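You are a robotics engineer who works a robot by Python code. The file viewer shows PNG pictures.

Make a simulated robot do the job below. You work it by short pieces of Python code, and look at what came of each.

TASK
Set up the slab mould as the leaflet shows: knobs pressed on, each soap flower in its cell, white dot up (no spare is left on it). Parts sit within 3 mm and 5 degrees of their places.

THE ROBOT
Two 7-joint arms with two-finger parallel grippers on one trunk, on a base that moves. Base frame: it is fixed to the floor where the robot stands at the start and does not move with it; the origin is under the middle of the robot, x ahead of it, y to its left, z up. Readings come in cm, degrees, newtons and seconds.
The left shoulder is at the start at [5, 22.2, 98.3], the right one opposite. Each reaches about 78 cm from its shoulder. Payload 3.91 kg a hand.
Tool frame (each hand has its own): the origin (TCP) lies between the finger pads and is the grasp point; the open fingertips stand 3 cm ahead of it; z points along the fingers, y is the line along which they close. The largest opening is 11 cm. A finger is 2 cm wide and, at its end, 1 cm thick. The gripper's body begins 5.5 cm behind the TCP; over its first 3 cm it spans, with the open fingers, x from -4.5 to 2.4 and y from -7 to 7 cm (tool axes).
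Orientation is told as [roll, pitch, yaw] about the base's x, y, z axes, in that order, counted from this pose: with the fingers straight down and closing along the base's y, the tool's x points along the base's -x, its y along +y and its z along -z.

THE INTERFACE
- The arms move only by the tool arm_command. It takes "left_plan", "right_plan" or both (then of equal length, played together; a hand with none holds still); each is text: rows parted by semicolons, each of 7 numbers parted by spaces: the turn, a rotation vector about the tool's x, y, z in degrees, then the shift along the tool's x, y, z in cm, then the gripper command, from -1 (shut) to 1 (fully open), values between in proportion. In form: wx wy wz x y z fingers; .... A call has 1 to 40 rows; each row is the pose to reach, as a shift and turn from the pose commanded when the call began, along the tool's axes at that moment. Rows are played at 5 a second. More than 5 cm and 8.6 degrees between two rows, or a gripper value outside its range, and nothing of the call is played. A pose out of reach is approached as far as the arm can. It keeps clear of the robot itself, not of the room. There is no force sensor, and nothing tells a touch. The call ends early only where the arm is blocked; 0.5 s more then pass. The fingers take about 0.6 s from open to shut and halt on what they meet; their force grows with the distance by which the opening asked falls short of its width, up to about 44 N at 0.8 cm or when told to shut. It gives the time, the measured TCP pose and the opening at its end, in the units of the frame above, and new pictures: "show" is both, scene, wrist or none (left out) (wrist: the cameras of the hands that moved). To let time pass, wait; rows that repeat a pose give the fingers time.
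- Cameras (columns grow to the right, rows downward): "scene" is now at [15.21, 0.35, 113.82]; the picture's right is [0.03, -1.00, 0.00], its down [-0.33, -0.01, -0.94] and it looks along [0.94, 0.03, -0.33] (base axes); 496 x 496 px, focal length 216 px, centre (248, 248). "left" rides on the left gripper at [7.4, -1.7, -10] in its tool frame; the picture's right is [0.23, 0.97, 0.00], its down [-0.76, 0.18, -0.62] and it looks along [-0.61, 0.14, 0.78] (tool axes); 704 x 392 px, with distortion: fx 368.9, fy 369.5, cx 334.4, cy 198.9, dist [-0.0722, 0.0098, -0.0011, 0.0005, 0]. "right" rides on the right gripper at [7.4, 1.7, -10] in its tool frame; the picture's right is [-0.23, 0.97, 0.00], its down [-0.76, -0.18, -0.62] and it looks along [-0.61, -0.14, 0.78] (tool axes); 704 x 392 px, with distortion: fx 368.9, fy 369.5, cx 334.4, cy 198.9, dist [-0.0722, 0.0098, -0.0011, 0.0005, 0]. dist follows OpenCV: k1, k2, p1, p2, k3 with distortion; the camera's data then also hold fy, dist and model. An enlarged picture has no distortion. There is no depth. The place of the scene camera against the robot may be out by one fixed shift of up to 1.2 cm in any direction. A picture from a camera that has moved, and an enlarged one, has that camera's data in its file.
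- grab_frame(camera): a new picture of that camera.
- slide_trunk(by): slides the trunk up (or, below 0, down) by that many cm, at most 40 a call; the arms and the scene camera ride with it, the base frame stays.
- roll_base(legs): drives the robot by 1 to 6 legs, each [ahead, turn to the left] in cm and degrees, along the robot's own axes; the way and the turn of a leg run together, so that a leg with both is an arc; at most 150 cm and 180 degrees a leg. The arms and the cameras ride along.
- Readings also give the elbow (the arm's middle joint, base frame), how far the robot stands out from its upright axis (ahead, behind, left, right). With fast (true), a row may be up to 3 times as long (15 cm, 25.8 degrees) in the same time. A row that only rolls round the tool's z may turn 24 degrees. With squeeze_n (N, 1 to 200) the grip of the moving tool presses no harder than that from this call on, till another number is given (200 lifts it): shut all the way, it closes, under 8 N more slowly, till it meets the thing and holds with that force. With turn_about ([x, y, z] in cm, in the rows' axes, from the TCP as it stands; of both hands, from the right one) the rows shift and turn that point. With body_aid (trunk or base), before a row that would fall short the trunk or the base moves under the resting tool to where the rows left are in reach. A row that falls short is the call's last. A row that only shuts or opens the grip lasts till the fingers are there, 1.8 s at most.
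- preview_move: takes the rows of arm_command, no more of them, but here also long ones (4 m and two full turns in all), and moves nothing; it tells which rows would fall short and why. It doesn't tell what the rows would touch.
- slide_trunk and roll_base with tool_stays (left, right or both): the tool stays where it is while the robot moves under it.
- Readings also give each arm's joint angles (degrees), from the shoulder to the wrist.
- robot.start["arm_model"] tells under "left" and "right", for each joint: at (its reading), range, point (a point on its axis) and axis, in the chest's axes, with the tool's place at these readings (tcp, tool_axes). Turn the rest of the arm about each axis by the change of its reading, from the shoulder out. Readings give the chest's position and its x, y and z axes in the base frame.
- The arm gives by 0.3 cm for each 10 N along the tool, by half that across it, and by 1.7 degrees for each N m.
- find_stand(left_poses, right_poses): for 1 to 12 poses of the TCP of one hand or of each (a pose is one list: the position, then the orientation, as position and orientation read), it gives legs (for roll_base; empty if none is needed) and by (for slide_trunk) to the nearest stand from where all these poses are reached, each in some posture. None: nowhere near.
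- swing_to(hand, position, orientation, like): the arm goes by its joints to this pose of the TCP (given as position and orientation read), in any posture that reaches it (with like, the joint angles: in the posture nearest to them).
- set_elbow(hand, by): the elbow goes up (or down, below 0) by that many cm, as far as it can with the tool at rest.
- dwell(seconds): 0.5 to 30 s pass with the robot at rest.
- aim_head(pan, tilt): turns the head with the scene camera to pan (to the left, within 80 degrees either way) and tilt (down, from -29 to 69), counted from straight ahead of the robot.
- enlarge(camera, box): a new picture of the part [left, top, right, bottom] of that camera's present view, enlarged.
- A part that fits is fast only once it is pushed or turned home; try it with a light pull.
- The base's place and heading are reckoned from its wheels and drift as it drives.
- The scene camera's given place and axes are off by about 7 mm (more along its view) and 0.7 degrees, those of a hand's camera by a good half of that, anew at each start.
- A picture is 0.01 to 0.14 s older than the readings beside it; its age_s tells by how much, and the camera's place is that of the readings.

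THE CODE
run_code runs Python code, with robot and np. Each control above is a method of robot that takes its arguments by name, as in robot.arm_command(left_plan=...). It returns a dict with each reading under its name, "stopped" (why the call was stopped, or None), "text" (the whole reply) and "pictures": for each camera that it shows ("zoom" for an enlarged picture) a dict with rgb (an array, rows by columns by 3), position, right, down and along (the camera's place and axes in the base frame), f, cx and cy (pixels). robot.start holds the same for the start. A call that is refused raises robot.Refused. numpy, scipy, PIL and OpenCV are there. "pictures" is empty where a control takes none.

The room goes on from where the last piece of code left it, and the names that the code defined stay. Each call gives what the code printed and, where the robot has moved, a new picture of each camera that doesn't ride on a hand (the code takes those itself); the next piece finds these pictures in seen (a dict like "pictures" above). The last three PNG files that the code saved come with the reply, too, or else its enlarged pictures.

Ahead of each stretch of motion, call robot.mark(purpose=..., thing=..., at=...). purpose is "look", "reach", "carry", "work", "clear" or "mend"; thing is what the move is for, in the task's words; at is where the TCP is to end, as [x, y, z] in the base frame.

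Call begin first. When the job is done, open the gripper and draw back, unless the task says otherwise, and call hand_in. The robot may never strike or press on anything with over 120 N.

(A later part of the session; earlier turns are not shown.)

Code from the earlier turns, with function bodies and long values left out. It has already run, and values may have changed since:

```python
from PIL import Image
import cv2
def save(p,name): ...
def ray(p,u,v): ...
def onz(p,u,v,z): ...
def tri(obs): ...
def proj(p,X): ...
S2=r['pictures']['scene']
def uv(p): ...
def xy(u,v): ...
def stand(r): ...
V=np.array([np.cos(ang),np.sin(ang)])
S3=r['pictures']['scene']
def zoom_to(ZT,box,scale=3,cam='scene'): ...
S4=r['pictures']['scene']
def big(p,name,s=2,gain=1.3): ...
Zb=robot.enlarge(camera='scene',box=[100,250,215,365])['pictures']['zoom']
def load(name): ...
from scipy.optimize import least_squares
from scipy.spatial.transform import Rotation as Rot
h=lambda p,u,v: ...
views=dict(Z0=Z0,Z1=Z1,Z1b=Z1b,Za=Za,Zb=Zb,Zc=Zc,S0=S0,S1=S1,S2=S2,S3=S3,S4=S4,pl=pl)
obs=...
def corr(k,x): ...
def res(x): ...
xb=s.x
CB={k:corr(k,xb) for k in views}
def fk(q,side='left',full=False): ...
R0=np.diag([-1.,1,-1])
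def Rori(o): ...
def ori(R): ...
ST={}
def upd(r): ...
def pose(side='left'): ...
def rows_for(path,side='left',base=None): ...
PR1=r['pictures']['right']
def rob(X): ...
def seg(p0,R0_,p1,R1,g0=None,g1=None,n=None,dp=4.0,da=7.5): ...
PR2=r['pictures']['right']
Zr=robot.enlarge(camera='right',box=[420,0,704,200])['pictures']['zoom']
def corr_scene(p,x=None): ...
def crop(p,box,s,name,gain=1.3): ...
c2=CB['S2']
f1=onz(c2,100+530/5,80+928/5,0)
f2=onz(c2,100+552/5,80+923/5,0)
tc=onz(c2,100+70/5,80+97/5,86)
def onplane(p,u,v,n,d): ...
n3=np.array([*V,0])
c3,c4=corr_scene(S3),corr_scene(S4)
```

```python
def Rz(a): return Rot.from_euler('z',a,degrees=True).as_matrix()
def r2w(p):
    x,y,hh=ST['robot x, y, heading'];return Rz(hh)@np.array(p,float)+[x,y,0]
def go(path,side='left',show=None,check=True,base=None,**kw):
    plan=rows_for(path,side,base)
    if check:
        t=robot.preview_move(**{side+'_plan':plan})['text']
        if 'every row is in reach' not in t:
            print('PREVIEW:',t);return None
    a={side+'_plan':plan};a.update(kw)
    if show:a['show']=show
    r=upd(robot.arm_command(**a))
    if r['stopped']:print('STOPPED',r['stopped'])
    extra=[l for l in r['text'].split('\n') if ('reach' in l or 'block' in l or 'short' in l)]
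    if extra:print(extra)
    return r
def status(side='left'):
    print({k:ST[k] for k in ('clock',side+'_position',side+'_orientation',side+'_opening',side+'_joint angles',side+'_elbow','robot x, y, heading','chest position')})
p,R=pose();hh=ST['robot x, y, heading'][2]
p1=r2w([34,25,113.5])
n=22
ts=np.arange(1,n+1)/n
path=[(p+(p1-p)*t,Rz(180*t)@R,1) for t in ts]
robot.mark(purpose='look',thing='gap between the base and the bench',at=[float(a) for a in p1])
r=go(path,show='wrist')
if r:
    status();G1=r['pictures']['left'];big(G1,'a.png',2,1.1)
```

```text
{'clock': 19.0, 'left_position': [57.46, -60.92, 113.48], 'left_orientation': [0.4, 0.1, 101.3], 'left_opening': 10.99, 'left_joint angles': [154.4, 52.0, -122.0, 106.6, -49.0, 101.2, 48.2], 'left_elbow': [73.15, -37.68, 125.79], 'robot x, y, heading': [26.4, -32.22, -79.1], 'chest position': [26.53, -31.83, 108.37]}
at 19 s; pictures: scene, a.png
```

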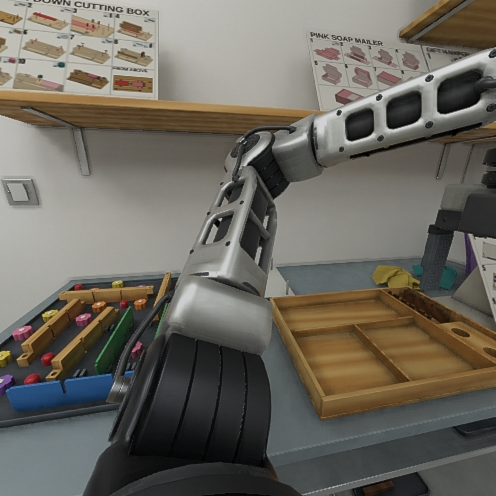

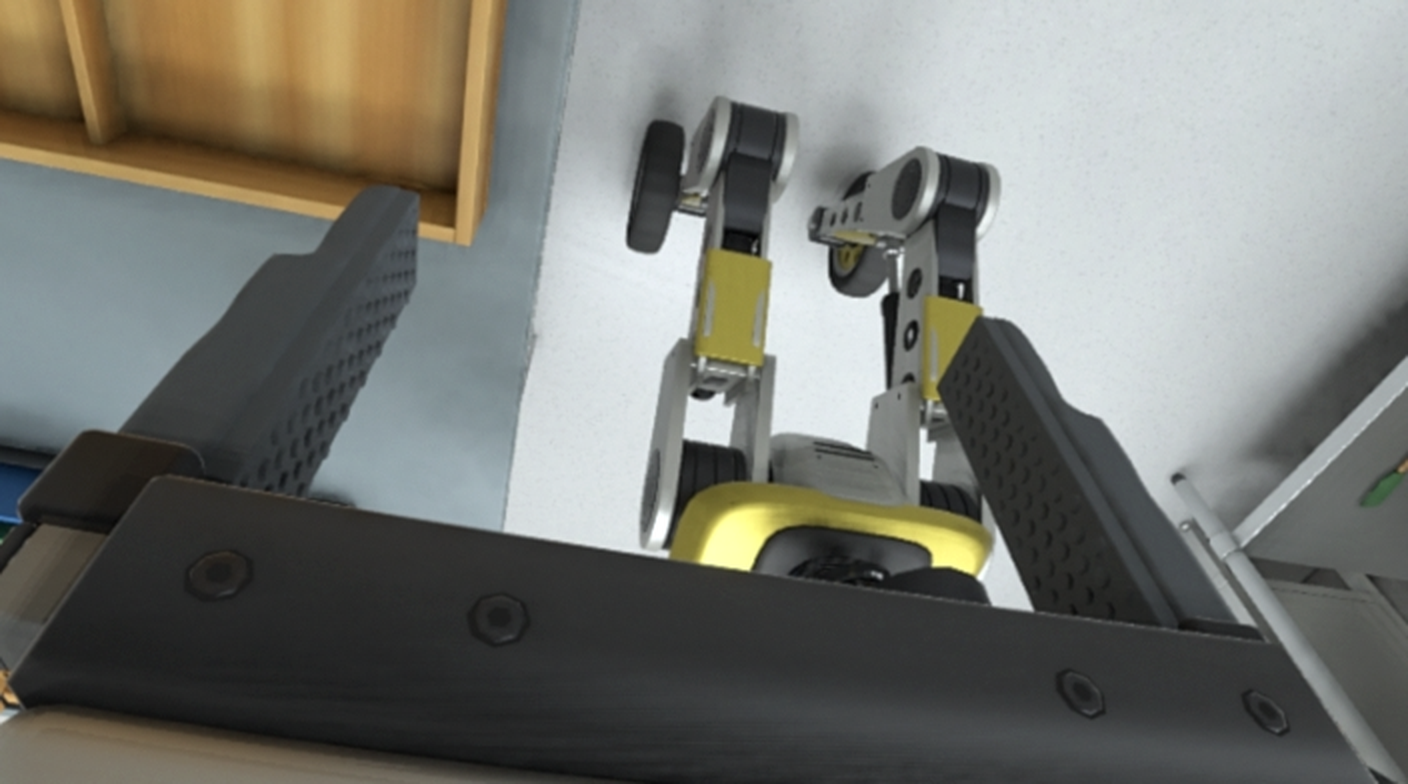

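```python
print(rob(G1['position']),G1['position'])
for n,u,v,zs in [('edge',580,5,[86]),('edge',545,240,[86]),('edge',503,525,[86]),('wheel outer',627,235,[0,10,20]),('wheel outer f',645,130,[10]),('knee outer',692,160,[35,40]),('knee front',722,97,[35,40]),('hip outer',641,525,[60,70,80]),('yellow',671,560,[70,80,90]),('R wheel',830,260,[10]),('R hip',997,520,[60,70,80]),('hamper corner',470,245,[90.5])]:
    print(n,[ (z,rob(onz(G1,u/2,v/2,z))) for z in zs])
```

```text
[41.43 26.94] [ 60.69 -67.81 123.32]
edge [(86, array([34.06, 29.  ]))]
edge [(86, array([21.84, 28.91]))]
edge [(86, array([-2.23, 28.9 ]))]
wheel outer [(0, array([-18.94,  18.99])), (10, array([-14.04,  19.63])), (20, array([-9.14, 20.28]))]
wheel outer f [(10, array([ 3.88, 20.51]))]
knee outer [(35, array([ 9.88, 15.53])), (40, array([11.67, 16.17]))]
knee front [(35, array([18.03, 14.03])), (40, array([19.36, 14.76]))]
hip outer [(60, array([-28.59,  13.07])), (70, array([-17.54,  15.26])), (80, array([-6.48, 17.45]))]
yellow [(70, array([-22.53,  10.72])), (80, array([-10.53,  13.77])), (90, array([ 1.46, 16.81]))]
R wheel [(10, array([-10.54, -15.3 ]))]
R hip [(60, array([-17.68, -31.79])), (70, array([ -8.35, -22.52])), (80, array([  0.99, -13.24]))]
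hamper corner [(90.5, array([23.11, 32.23]))]
at 19 s; pictures: none, as the robot has not moved
```

```python
H0=list(ST['robot x, y, heading'])
def rob0(X):
    d=np.array(X[:2])-H0[:2];return (Rz(-H0[2])@np.array([*d,0]))[:2]
robot.mark(purpose='reach',thing='stand beside the slab mould',at=[float(a) for a in r2w([41.5,34.6,113.5])])
r=upd(robot.roll_base(legs=[[-28,0],[8.5,30],[14.5,-15]]))
print(r['stopped'],ST['robot x, y, heading'],rob0(ST['robot x, y, heading']),ST['robot x, y, heading'][2]-H0[2])
G2=robot.grab_frame(camera='left')['pictures']['left'];big(G2,'a.png',2,1.1)
```

```text
stopped in leg 3: the robot was blocked (the scanner: something stands in the base's way); the commanded pose is now the measured one [27.92, -16.74, -53.8] [-14.91   4.42] 25.299999999999997
at 26 s; pictures: scene, a.png
```

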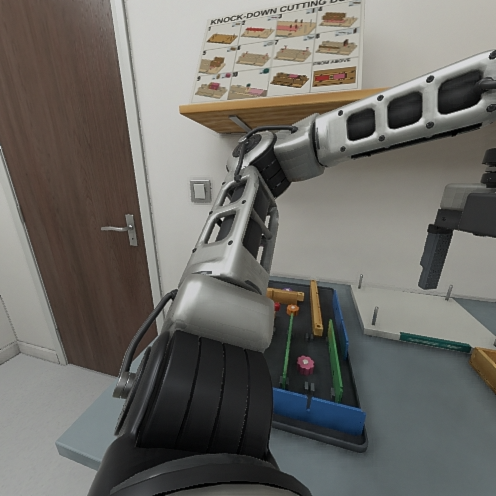

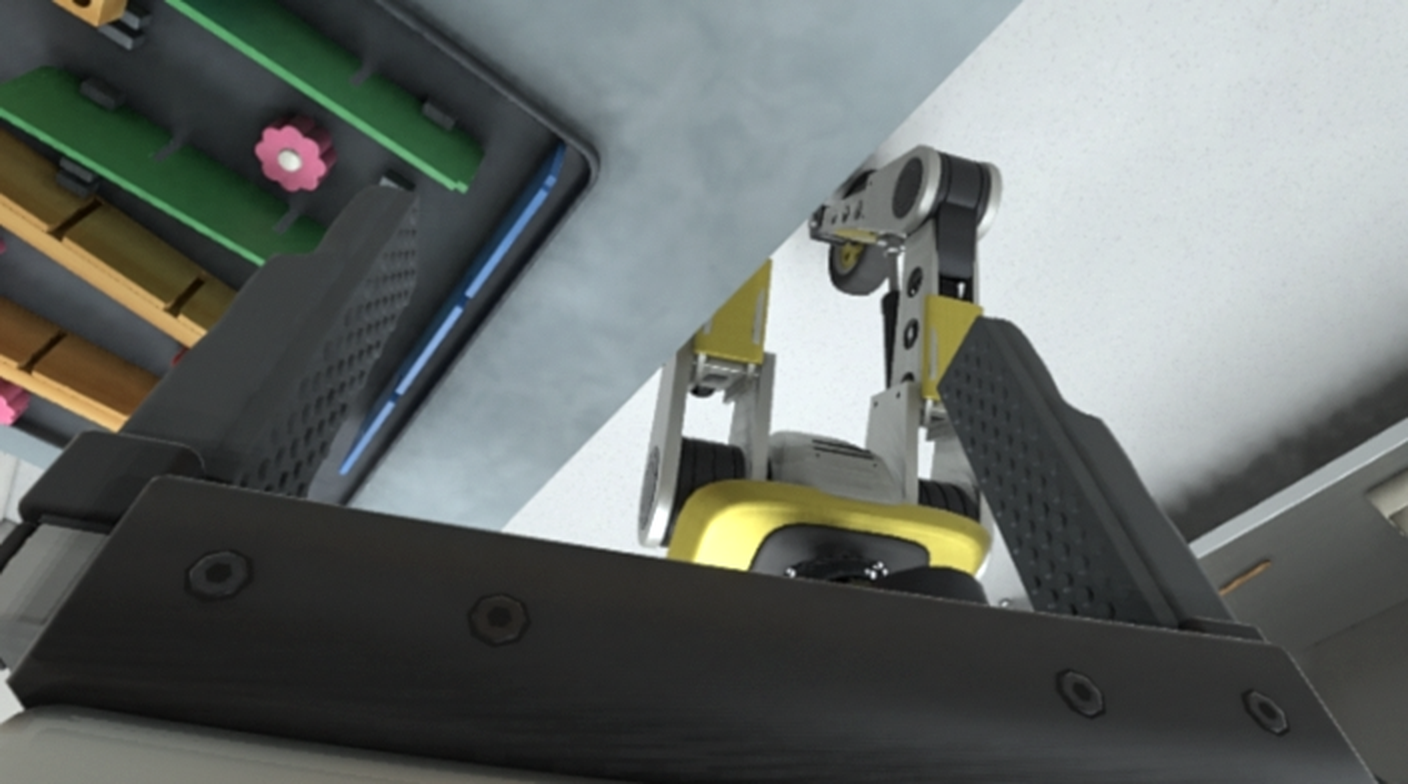

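```python
print(r['text'])
a=rob(onz(G2,1020/2,3/2,86));b=rob(onz(G2,503/2,527/2,86));d=(a-b)/np.linalg.norm(a-b)
print(a,b,'angle',np.degrees(np.arctan2(d[1],d[0])),'dist',a[0]*-d[1]+a[1]*d[0])
S5=seen['scene']
Z5a=robot.enlarge(camera='scene',box=[345,265,428,348])['pictures']['zoom'];big(Z5a,'a.png')
Z5b=robot.enlarge(camera='scene',box=[413,270,496,353])['pictures']['zoom'];big(Z5b,'b.png')
Z5c=robot.enlarge(camera='scene',box=[240,270,400,430])['pictures']['zoom'];big(Z5c,'c.png')
```

```text
clock: 25.6
left_position: [68.06, -29.38, 113.57]
left_orientation: [0.2, -0.3, 126.3]
left_opening: 10.99
left_joint angles: [154.2, 51.7, -121.9, 106.4, -48.9, 101.4, 48.0]
left_elbow: [72.18, -1.69, 125.58]
right_position: [21.35, -55.33, 106.81]
right_orientation: [0.3, 27.9, -6.8]
right_opening: 10.98
right_joint angles: [145.7, 53.1, -123.1, 120.2, -51.1, 115.3, -168.9]
right_elbow: [1.24, -56.61, 123.58]
trunk travel left (down, up): [-32.4, 15.8]
robot x, y, heading: [27.92, -16.74, -53.8]
stands out: [44.5, 29.3, 51.8, 52.0]
chest position: [27.89, -16.25, 108.13]
chest axes: [[0.5904, -0.8071, 0.0], [0.8071, 0.5904, 0.0], [0.0, 0.0, 1.0]]
head pan, tilt: [80.0, 17.9]
stopped in leg 3: the robot was blocked (the scanner: something stands in the base's way); the commanded pose is now the measured one
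[38.82  9.04] [-3.24 29.01] angle -25.38833996263943 dist 24.814281834322298
at 26 s; pictures: a.png, b.png, c.png
```

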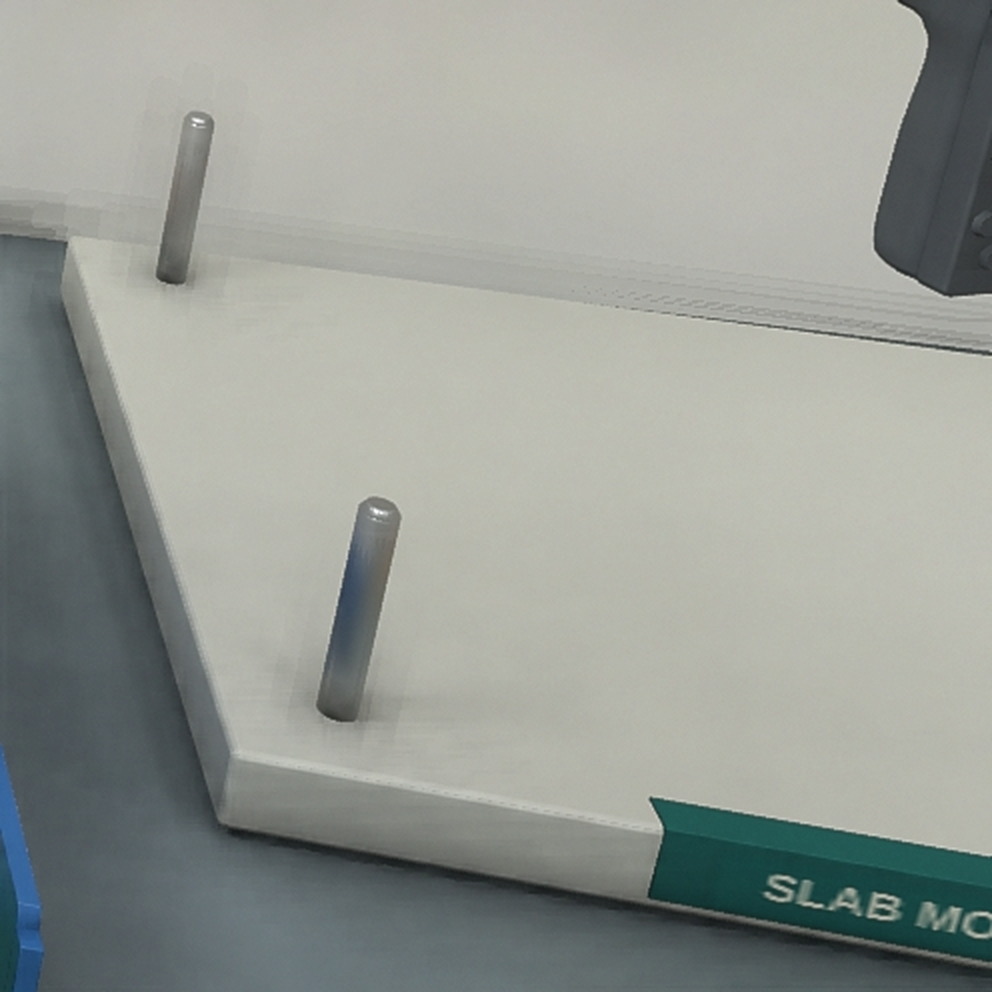

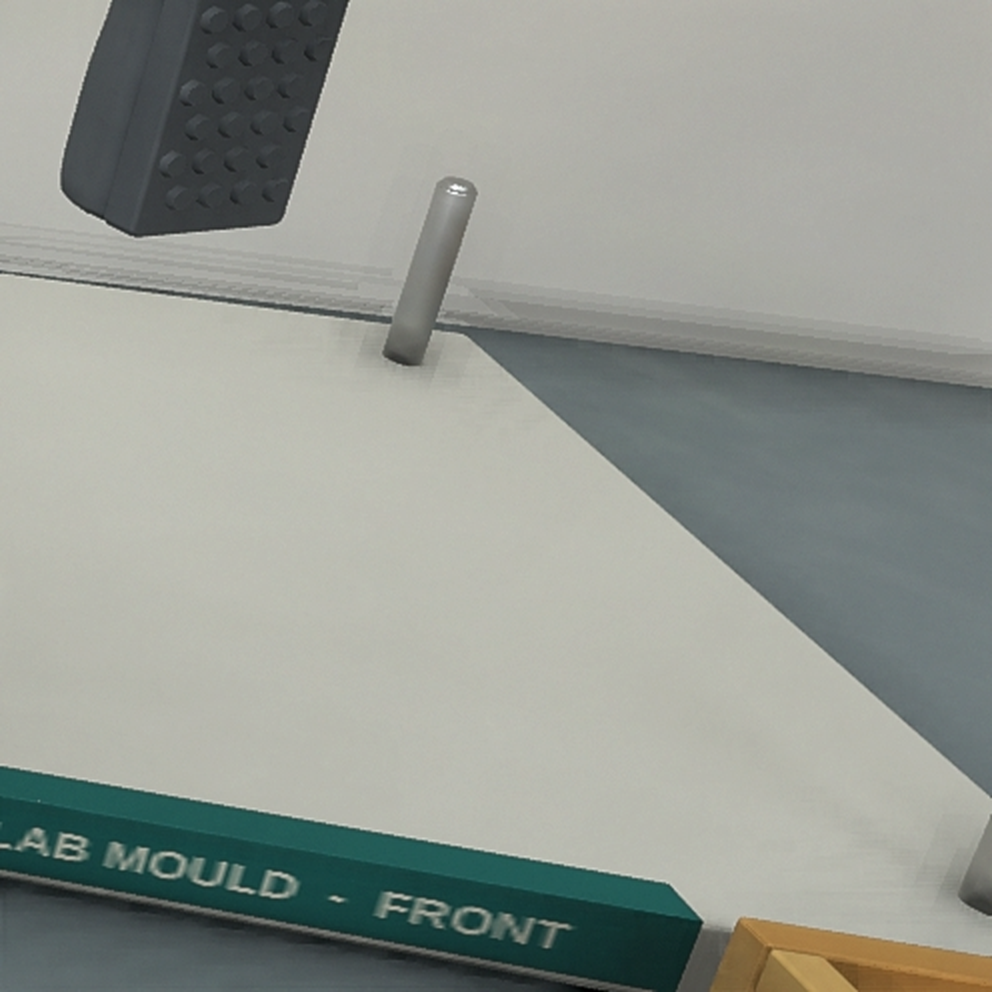

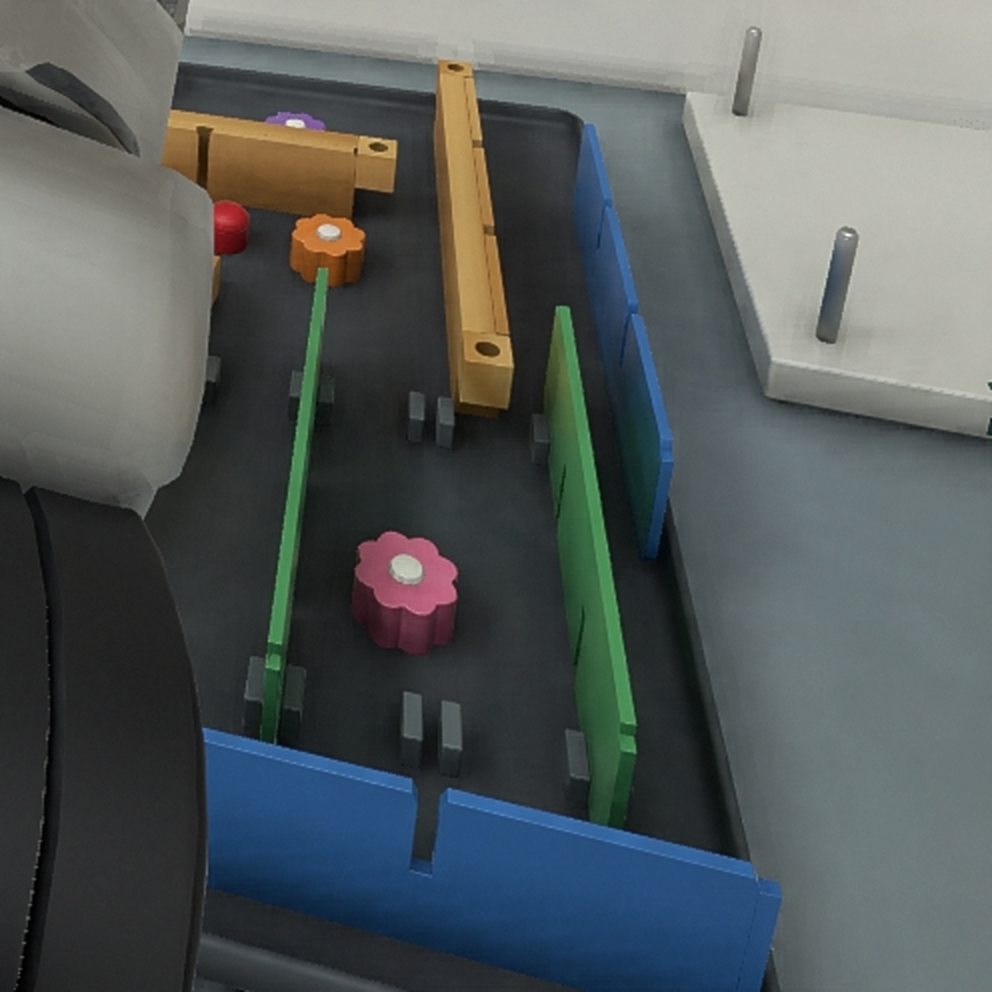

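```python
H5=list(ST['robot x, y, heading'])
views.update(Z5a=Z5a,Z5b=Z5b,Z5c=Z5c,S5=S5,G1=G1,G2=G2)
for n,l in {
'pinBLtop':[('Z5a',199,114),('Z5c',753,29)],'pinBLfoot':[('Z5a',171,277),('Z5c',741,112)],
'pinFLtop':[('Z5a',380,502),('Z5c',848,230)],'pinFLfoot':[('Z5a',337,711),('Z5c',827,338)],
'pinBRtop':[('Z5b',457,181)],'pinBRfoot':[('Z5b',402,357),('Z0',807,389),('Z1b',682,286)],
'orange2':[('Z5c',329,232)],'pink3':[('Z5c',406,568),('G2',289,160)],'L2front':[('Z5c',488,349)],'L2back':[('Z5c',456,67)],'L1right':[('Z5c',378,147)],
'b1slotR':[('Z5c',422,867)],'benchFL':[('S5',110,886)],
'baseFLtop':[('Z5a',233,753),('Z1',791,285),('Z1b',362,510)],
'hamperFLtop':[('G1',470,245),('S4',2*(240+413/5),2*(330+345/5)),('S3',2*(100+315/4),2*(250+657/4))],
}.items(): obs[n]=obs.get(n,[])+l
grp={k:0 for k in views};grp.update({k:1 for k in ('Za','Zb','Zc','S3','S4','G1')});grp.update({k:2 for k in ('Z5a','Z5b','Z5c','S5','G2')})
HG={0:[0,0,0.1],1:H0,2:H5}
names=list(obs)
def corr(k,x):
    p=dict(views[k]);R=np.stack([p['right'],p['down'],p['along']],1);pos=np.array(p['position'],float);g=grp[k]
    if k in('pl','G1','G2'):
        pos=pos+R@x[12:15];R=R@Rot.from_rotvec(np.radians(x[15:18])).as_matrix()
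    else:
        pos=pos+R@x[0:3];R=R@Rot.from_rotvec(np.radians(x[3:6])).as_matrix()
        pos=pos+Rz(HG[g][2])@x[6:9]
    if g!=1:
        d=x[9:12] if g==0 else x[18:21]
        c=np.array([*HG[g][:2],0]);pos=c+Rz(d[2])@(pos-c)+np.array([d[0],d[1],0]);R=Rz(d[2])@R
    p['position']=pos;p['right'],p['down'],p['along']=R.T
    return p
sig=np.array([.35,.35,.6,.45,.45,.45,.5,.5,.5,1,1,1.5,.25,.25,.35,.3,.3,.3,.5,.5,.7])
edgeobs=[('G1',580,5),('G1',503,525),('G2',1020,3),('G2',503,527),('S4',2*(240+130/5),2*(330+632/5)),('S4',2*(240+1275/5),2*(330+385/5)),('S3',2*(100+190/4),2*(250+978/4)),('S3',2*(100+1120/4),2*(250+106/4)),('Z0',0,860),('Z0',990,742),('S2',2*260,2*82.5)]
NP=24
def res(x):
    cams={k:corr(k,x) for k in views};out=[x[:21]/sig]
    for i,n in enumerate(names):
        X=x[NP+3*i:NP+3+3*i]
        for k,u,v in obs[n]:
            out.append((proj(cams[k],X)[0]-[u/2,v/2])/0.8)
    G=lambda n:x[NP+3*names.index(n):NP+3+3*names.index(n)]
    fl=[G(n)[2] for n in ('orange1','orange2','pink1','pink2','pink3','yellow1','yellow2','yellow3','purple1','purple2')]
    out.append((np.array(fl)-np.mean(fl))/0.03)
    for grp_ in (('pinBLtop','pinFLtop','pinBRtop'),('pinBLfoot','pinFLfoot','pinBRfoot','baseFLtop'),('L2front','L2back','L1right')):
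        fl=np.array([G(n)[2] for n in grp_]);out.append((fl-fl.mean())/0.02)
    for a in('BL','FL','BR'): out.append((G(f'pin{a}top')-G(f'pin{a}foot'))[:2]/0.02)
    # edge: y = x[21] + x[22]*xr in frame H0, z = x[23]
    for k,u,v in edgeobs:
        X=rob0(onz(cams[k],u/2,v/2,x[23]));out.append([(X[1]-x[21]-x[22]*X[0])/0.2])
    X=G('benchFL');Y=rob0(X);out.append([(X[2]-x[23])/0.05,(Y[1]-x[21]-x[22]*Y[0])/0.1,(G('benchBL')[2]-x[23])/0.05])
    return np.concatenate(out)
x0=np.concatenate([np.zeros(21),[29,0,86]]+[tri([(views[k],u/2,v/2) for k,u,v in obs[n]])[0] for n in names])
s=least_squares(res,x0,loss='soft_l1');xb=s.x
print(xb[:21],xb[21],np.degrees(xb[22]),xb[23],np.sqrt(np.mean(s.fun**2)))
P={n:xb[NP+3*i:NP+3+3*i] for i,n in enumerate(names)}
for n in names: print(n,rob0(P[n]),P[n][2].round(2))
CB={k:corr(k,xb) for k in views}
```

```text
[ 0.13  0.73 -0.81  0.18  0.32 -0.38  0.78 -0.34  0.26 -0.15  0.52 -1.7  -0.43 -0.01  0.13 -0.08 -0.16 -0.   -0.29  0.24  0.03] 29.464000862069753 -0.016017649869710462 86.11199601530217 0.5073835768135958
pinBLtop [ 6.06 90.28] 93.5
pinBLfoot [ 6.06 90.28] 88.37
pinFLtop [ 5.33 69.86] 93.51
pinFLfoot [ 5.35 69.85] 88.36
pinBRtop [30.87 89.44] 93.5
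orange2 [-15.15  71.81] 88.58
pink3 [-11.35  52.61] 88.59
pink2 [-27.78  66.23] 88.59
orange1 [-26.56  72.14] 88.58
yellow2 [-37.6   69.65] 88.59
pink1 [-39.6   62.91] 88.59
yellow1 [-37.64  54.43] 88.58
purple2 [-32.2   47.41] 88.58
purple1 [-38.88  42.6 ] 88.59
b1slotL [-18.71  42.12] 89.38
b1slotR [-10.95  42.07] 89.41
L2front [-8.66 62.08] 90.64
L2back [-9.38 86.96] 90.64
L1right [-13.21  76.71] 90.64
yellow3 [-26.71  86.5 ] 88.59
benchFL [-47.07  29.51] 86.12
benchBL [-47.07  96.61] 86.12
bracket [38.82 96.55] 124.57
pinBRfoot [30.88 89.43] 88.37
baseFLtop [ 2.84 67.65] 88.37
hamperFLtop [22.92 32.8 ] 90.61
at 26 s; pictures: none, as the robot has not moved
```

```python
robot.mark(purpose='reach',thing='stand beside the slab mould',at=[66.0,-68.0,113.5])
r=upd(robot.roll_base(legs=[[0,-9],[13,-7],[14,-4]]))
print(r['stopped'],ST['robot x, y, heading'],rob0(ST['robot x, y, heading']),ST['robot x, y, heading'][2]-H0[2])
G3=robot.grab_frame(camera='left')['pictures']['left'];big(G3,'a.png',2,1.1)
```

```text
stopped in leg 2: the robot was blocked (the scanner: something stands in the base's way); the commanded pose is now the measured one [28.38, -16.52, -63.3] [-15.04   4.91] 15.799999999999997
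at 28 s; pictures: scene, a.png
```

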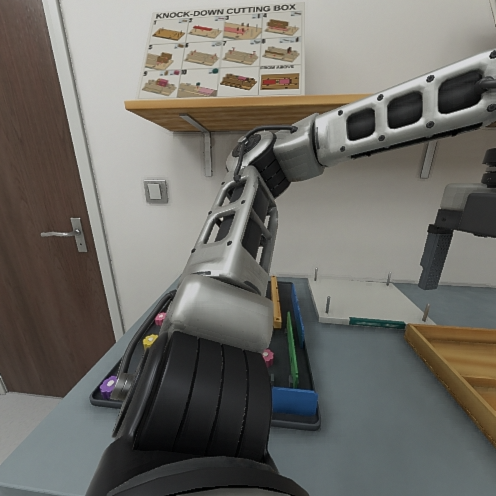

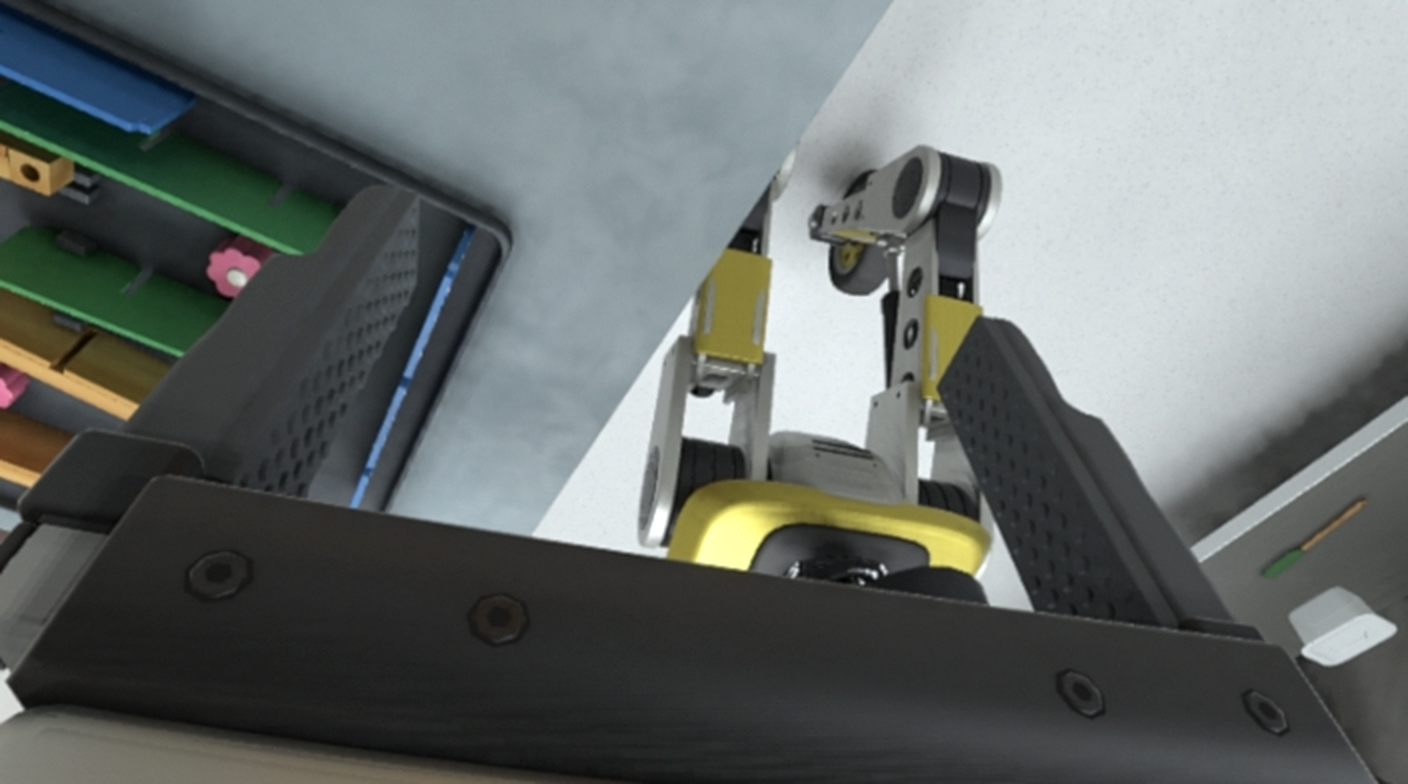

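```python
H6=list(ST['robot x, y, heading']);S6=seen['scene']
Z6a=robot.enlarge(camera='scene',box=[295,255,378,338])['pictures']['zoom'];big(Z6a,'a.png')
Z6b=robot.enlarge(camera='scene',box=[365,258,448,341])['pictures']['zoom'];big(Z6b,'b.png')
a=rob(onz(CB['G2'] if False else G3,892/2,2/2,86.1));b=rob(onz(G3,532/2,537/2,86.1));d=(a-b)/np.linalg.norm(a-b)
th=np.degrees(np.arctan2(d[1],d[0]));print(th,a[0]*-d[1]+a[1]*d[0])
robot.mark(purpose='reach',thing='stand beside the slab mould',at=[68.0,-64.0,113.5])
r=upd(robot.roll_base(legs=[[0,float(th)-0.2],[27,0],[0,13]]))
print(r['stopped'],ST['robot x, y, heading'],rob0(ST['robot x, y, heading']),ST['robot x, y, heading'][2]-H0[2])
G4=robot.grab_frame(camera='left')['pictures']['left'];big(G4,'c.png',2,1.1)
```

```text
-15.85818452993379 24.2417202652397
None [32.73, -42.79, -66.6] [11.58  4.22] 12.5
at 32 s; pictures: scene, a.png, b.png, c.png
```

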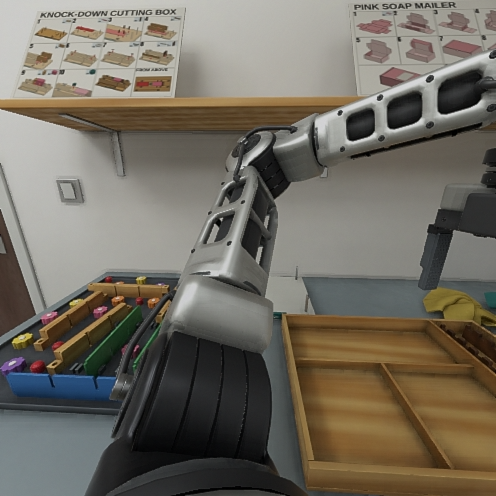

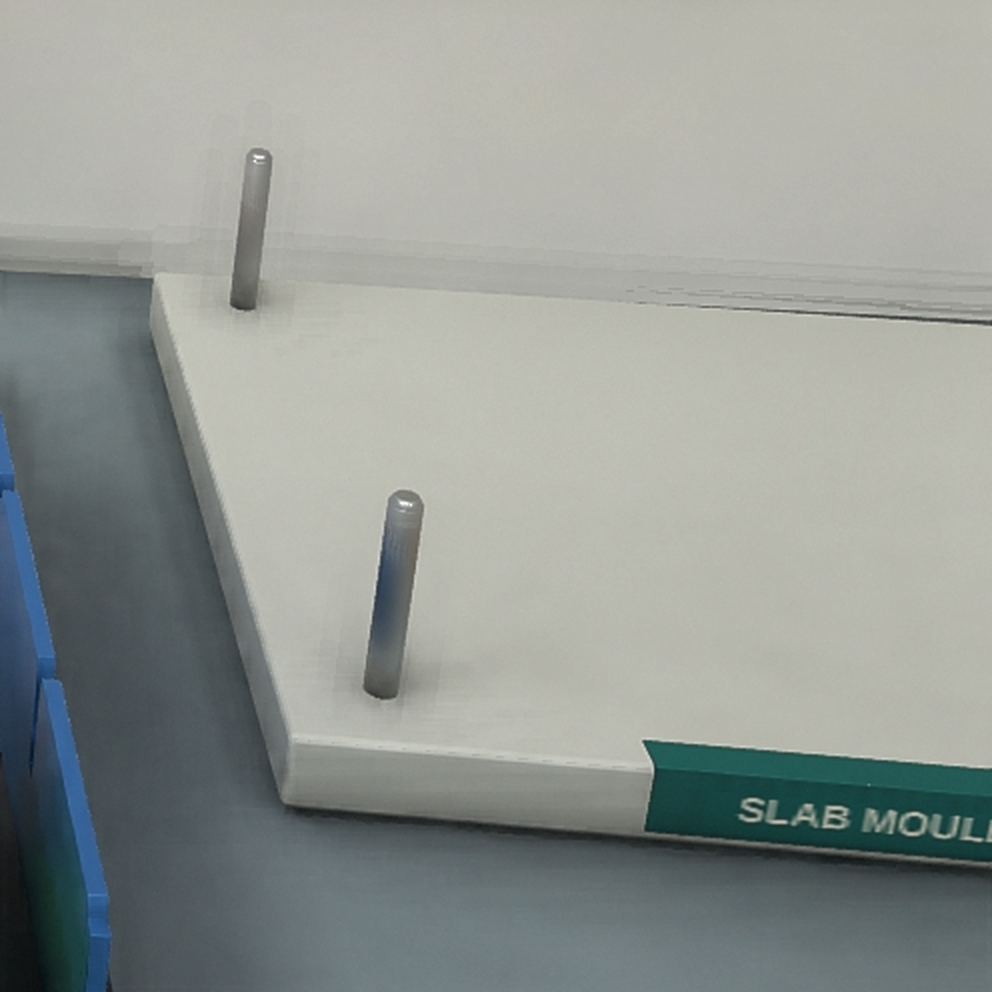

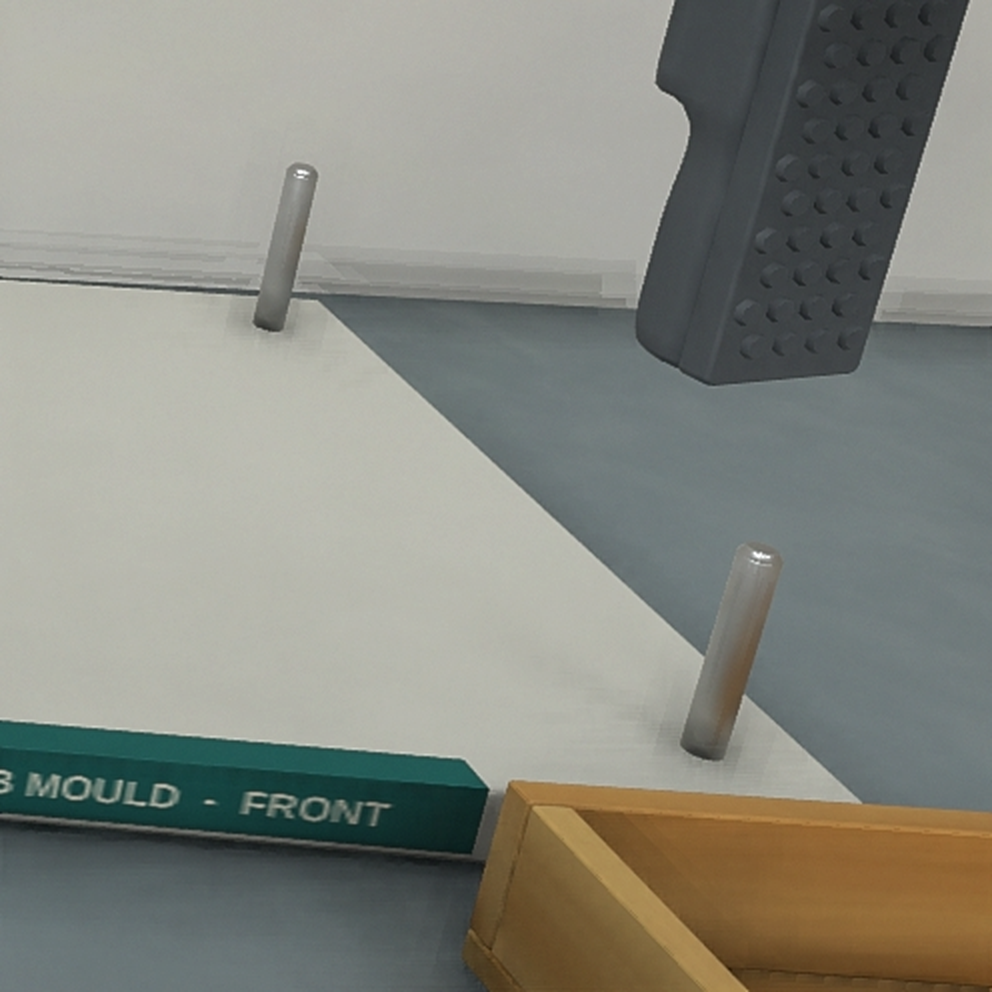

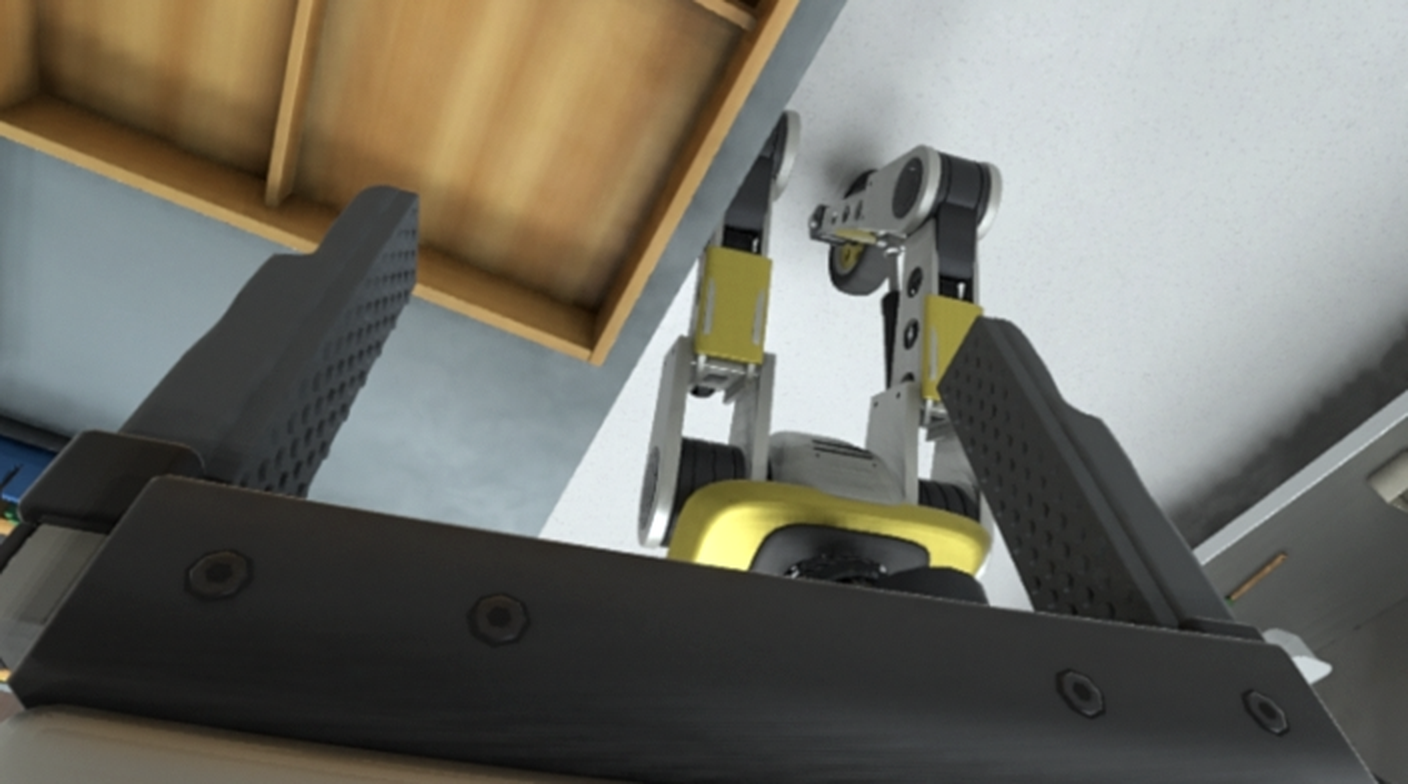

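```python
S7=seen['scene'];HA=list(ST['robot x, y, heading'])
RW=Rz(H0[2]);OW=np.array([H0[0],H0[1],0])
def w2b(p): return RW@np.array(p,float)+OW
def b2w(p): return RW.T@(np.array(p,float)-OW)
c4=CB['S4'];c0=CB['S0'];c5=CB['S5'];c3=CB['S3']
print('shelf left front top',b2w(tri([(c5,180,104),(corr_scene(S6),126,101)])[0]))
nW=RW@np.array([0,1.,0])
for nm,c,u,v in [('wall/shelf line',c4,200,131),('wall/shelf line',c4,400,140),('bracket top',c4,290,138),('bracket bot',c4,290,177),('bracket2 bot',c4,86,174)]:
    print(nm,b2w(onplane(c,u,v,nW,nW@w2b([0,96.6,0]))))
for z in (137,139,141):
    print(z,'front lower edge',b2w(onz(c4,200,109,z)),b2w(onz(c0,300,88,z)),'bracket tip',b2w(onz(c4,317,124,z)))
for n,k,u,v,z in [('S1 front hole','Za',224,912,88.65),('S1 front hole','Zc',177,398,88.65),('S1 back hole','Za',730,428,88.65),('S2 front hole','Zc',383,522,88.65),('S2 back hole','Zb',128,524,88.65),('L1 left','Za',571,343,90.64),
   ('knob1','Zc',232,550,88.6),('knob2','Zc',341,400,88.6),('knob3','Zb',207,452,88.6),('knob4','Za',708,279,88.6),('purple3','Z5c',295,124,88.59),('blue2 far','Z5c',589,126,91.1),('blue2 near','Z5c',666,447,91.1),('g1 far','Z5c',322,270,91.1),('g1 near','Z5c',274,648,91.1),('g2 far','Z5c',563,308,91.1),('g2 near','Z5c',628,727,91.1)]:
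    print(n,b2w(onz(CB[k],u/2,v/2,z)))
print(b2w(ST['left_position']),b2w(ST['chest position']))
```

```text
shelf left front top [-54.37  84.96 145.58]
wall/shelf line [  4.74  96.6  139.87]
wall/shelf line [ 86.3  96.6 139.9]
bracket top [ 38.13  96.6  138.88]
bracket bot [ 39.12  96.6  124.81]
bracket2 bot [-34.23  96.6  125.1 ]
137 front lower edge [  5.64  59.85 137.  ] [ -4.64  65.73 137.  ] bracket tip [ 33.75  66.17 137.  ]
139 front lower edge [  5.54  67.48 139.  ] [ -2.15  71.82 139.  ] bracket tip [ 37.94  74.77 139.  ]
141 front lower edge [  5.43  75.11 141.  ] [  0.35  77.91 141.  ] bracket tip [ 42.13  83.37 141.  ]
S1 front hole [-32.43  53.33  88.65]
S1 front hole [-32.39  53.32  88.65]
S1 back hole [-32.12  73.95  88.65]
S2 front hole [-23.74  47.54  88.65]
S2 back hole [-20.62  67.73  88.65]
L1 left [-37.97  76.99  90.64]
knob1 [-27.08  47.3   88.6 ]
knob2 [-27.71  52.49  88.6 ]
knob3 [-19.68  71.99  88.6 ]
knob4 [-38.59  85.65  88.6 ]
purple3 [-17.62  81.74  88.59]
blue2 far [-3.1  80.91 91.1 ]
blue2 near [-3.04 57.67 91.1 ]
g1 far [-15.15  64.86  91.1 ]
g1 near [-15.14  46.04  91.1 ]
g2 far [-5.74 64.87 91.1 ]
g2 near [-5.73 46.1  91.1 ]
[ 39.68  36.01 113.51] [ 11.53   4.34 108.21]
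at 32 s; pictures: none, as the robot has not moved
```

```python
def RT(yaw,pitch=0,roll=0):
    return Rot.from_euler('xyz',[roll,pitch,yaw],degrees=True).as_matrix()@R0   # in W
def cam_nom(side='left'):
    pass
CUR={}
def poseW():
    p,R=pose();return b2w(p),RW.T@R
def eulW(near=None):
    p,R=poseW();e=ori(R)[::-1].copy()
    near=CUR.get('yaw',192) if near is None else near
    e[0]+=360*np.round((near-e[0])/360);return p,e
def opening_g(cm): return float(np.clip(cm/5.5-1,-1,1))
def plan_path(wps,start=None,vmax=4.2,amax=8.0,blend=3.0,slow_end=None,g0=None):
    # wps: list of (pos W,(yaw,pitch,roll),g); returns list of (pos W, euler, g)
    p0,e0=start if start is not None else eulW()
    g0=CUR.get('g',1.0) if g0 is None else g0
    K=[np.r_[p0,e0,g0]]+[np.r_[np.array(p,float),(list(e)+[0,0])[:3],g] for p,e,g in wps]
    def dist(a,b): return max(np.linalg.norm(a[:3]-b[:3])/vmax,np.degrees(Rot.from_matrix(RT(*a[3:6]).T@RT(*b[3:6])).magnitude())/amax if np.abs(a[3:6]-b[3:6]).max()<90 else np.linalg.norm(a[3:6]-b[3:6])/amax,abs(a[6]-b[6])/0.6)
    pts=[K[0]]
    for i in range(1,len(K)-1):
        a,b,c=K[i-1],K[i],K[i+1]
        la,lc=np.linalg.norm(b[:3]-a[:3]),np.linalg.norm(c[:3]-b[:3])
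        fa,fc=min(0.45,blend/max(la,1e-6)),min(0.45,blend/max(lc,1e-6))
        s,e=b+(a-b)*fa,b+(c-b)*fc
        pts+=[(1-t)**2*s+2*t*(1-t)*b+t*t*e for t in np.linspace(0,1,9)]
    pts.append(K[-1])
    D=[pts[0]]
    for a,b in zip(pts[:-1],pts[1:]):
        m=max(1,int(np.ceil(dist(a,b)*6)));D+=[a+(b-a)*t for t in np.arange(1,m+1)/m]
    D=np.array(D);ds=np.array([dist(a,b) for a,b in zip(D[:-1],D[1:])]);S=np.r_[0,np.cumsum(ds)];T=S[-1]
    if T<1e-6: return [(K[-1][:3],K[-1][3:6],K[-1][6])]
    mid=(S[:-1]+S[1:])/2
    v=np.minimum(1,np.minimum(np.sqrt(0.08+1.1*mid),np.sqrt(0.03+0.8*(T-mid))))
    tt=np.r_[0,np.cumsum(ds/v)];n=max(1,int(np.ceil(tt[-1])))
    out=[]
    for t in np.arange(1,n+1)/n*tt[-1]:
        x=np.array([np.interp(t,tt,D[:,j]) for j in range(7)]);out.append((x[:3],x[3:6],x[6]))
    return out
def run_path(pp,show=None,check=True,dry=False,**kw):
    base=CUR.get('cmd') or poseW()
    path=[(p,RT(*e),g) for p,e,g in pp]
    if dry:
        return robot.preview_move(left_plan=rows_for(path,'left',base))['text']
    r=go(path,'left',show,check,base,**kw)
    if r is None: raise RuntimeError('not in reach')
    CUR['yaw']=pp[-1][1][0];CUR['g']=pp[-1][2]
    bad=r['stopped'] or 'out of reach' in r['text']
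    CUR['cmd']=None if bad else (path[-1][0].copy(),path[-1][1].copy())
    CUR['cmde']=None if bad else np.array(pp[-1][1])
    return r
def start_now():
    return (CUR['cmd'][0],CUR['cmde']) if CUR.get('cmd') else eulW()
def move(wps,purpose=None,thing=None,dry=False,show=None,squeeze_n=None,**kw):
    pp=plan_path(wps,start=start_now(),**kw)
    if dry: return len(pp),run_path(pp,dry=True)
    if purpose: robot.mark(purpose=purpose,thing=thing,at=[round(float(a),2) for a in w2b(wps[-1][0])])
    return run_path(pp,show=show,**({'squeeze_n':squeeze_n} if squeeze_n else {}))
def st():
    p,e=eulW();print('t',ST['clock'],'TCP',p,'ypr',e,'open',ST['left_opening'],'q',ST['left_joint angles'],'elb',b2w(ST['left_elbow']),'chest',b2w(ST['chest position']),'base',ST['robot x, y, heading'])
def hires(cam='left',s=2):
    raw=robot.grab_frame(camera=cam);upd(raw);raw=raw['pictures'][cam]
    H,W=raw['rgb'].shape[:2];f=raw['f']*s;pad=20*s if cam!='scene' else 0
    cx,cy=raw['cx']*s+pad,raw['cy']*s+pad;WW,HH=int(W*s+2*pad),int(H*s+2*pad)
    acc=np.zeros((HH,WW,3),np.float32);ms=np.zeros((HH,WW),np.float32);n=s+1 if cam!='scene' else s
    for i in range(n):
        for j in range(n):
            x0=(W-W/s)*i/(n-1);y0=(H-H/s)*j/(n-1)
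            z=robot.enlarge(camera=cam,box=[int(x0),int(y0),int(x0+W/s),int(y0+H/s)])['pictures']['zoom']
            k=f/z['f'];ky=f/z.get('fy',z['f']);M=np.array([[k,0,(cx-0.5)-k*(z['cx']-0.5)],[0,ky,(cy-0.5)-ky*(z['cy']-0.5)]])
            m=np.zeros(z['rgb'].shape[:2],np.float32);m[2:-2,2:-2]=1
            m=cv2.warpAffine(m,M,(WW,HH),flags=cv2.INTER_NEAREST)
            acc+=cv2.warpAffine(z['rgb'].astype(np.float32),M,(WW,HH),flags=cv2.INTER_CUBIC)*m[...,None];ms+=m
    out=dict(rgb=np.clip(acc/np.maximum(ms,1)[...,None],0,255).astype(np.uint8),f=f,cx=cx,cy=cy,cam=cam,
             position=b2w(raw['position']),right=RW.T@raw['right'],down=RW.T@raw['down'],along=RW.T@raw['along'],tcp=poseW(),st=dict(ST),raw=raw['rgb'],rawp=raw)
    return out
VW={}
def snap(name,cam='left',s=2,file=None,gain=1.15):
    VW[name]=hires(cam,s)
    if file: big(VW[name],file,1,gain)
    return VW[name]
robot.mark(purpose='reach',thing='first side rail',at=[round(float(a),1) for a in w2b([34,75,106])])
upd(robot.slide_trunk(by=6));st()
print(move([([34,75,106],(192,0),1)],dry=True))
```

```text
t 33.5 TCP [ 39.73  35.89 119.52] ypr [192.6  -0.3   0.3] open 10.99 q [154.3, 51.7, -122.0, 106.4, -48.9, 101.3, 48.0] elb [ 16.02  51.04 131.35] chest [ 11.66   4.39 114.27] base [32.73, -42.78, -66.6]
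(12, 'every row is in reach')
at 34 s; pictures: scene
```

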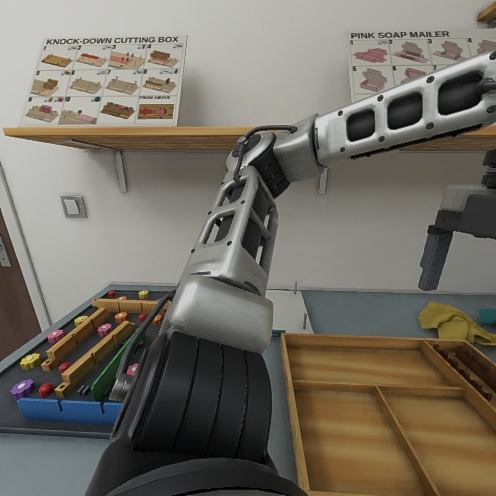

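```python
import time
move([([34,75,106],(192,0),1)],'reach','first side rail');st()
t=time.time();snap('V1',file='a.png');print(time.time()-t);st()
```

```text
t 36.5 TCP [ 34.    75.21 105.83] ypr [192.1   0.1   0.1] open 10.99 q [131.7, 76.1, -123.5, 53.9, -86.7, 101.3, -25.0] elb [ 12.55  56.78 119.12] chest [ 11.65   4.4  114.23] base [32.73, -42.78, -66.6]
13.745691299438477
t 36.5 TCP [ 34.    75.21 105.83] ypr [192.1   0.1   0.1] open 10.99 q [131.7, 76.1, -123.5, 53.9, -86.7, 101.3, -25.0] elb [ 12.55  56.78 119.12] chest [ 11.65   4.4  114.23] base [32.73, -42.78, -66.6]
at 37 s; pictures: scene, a.png
```

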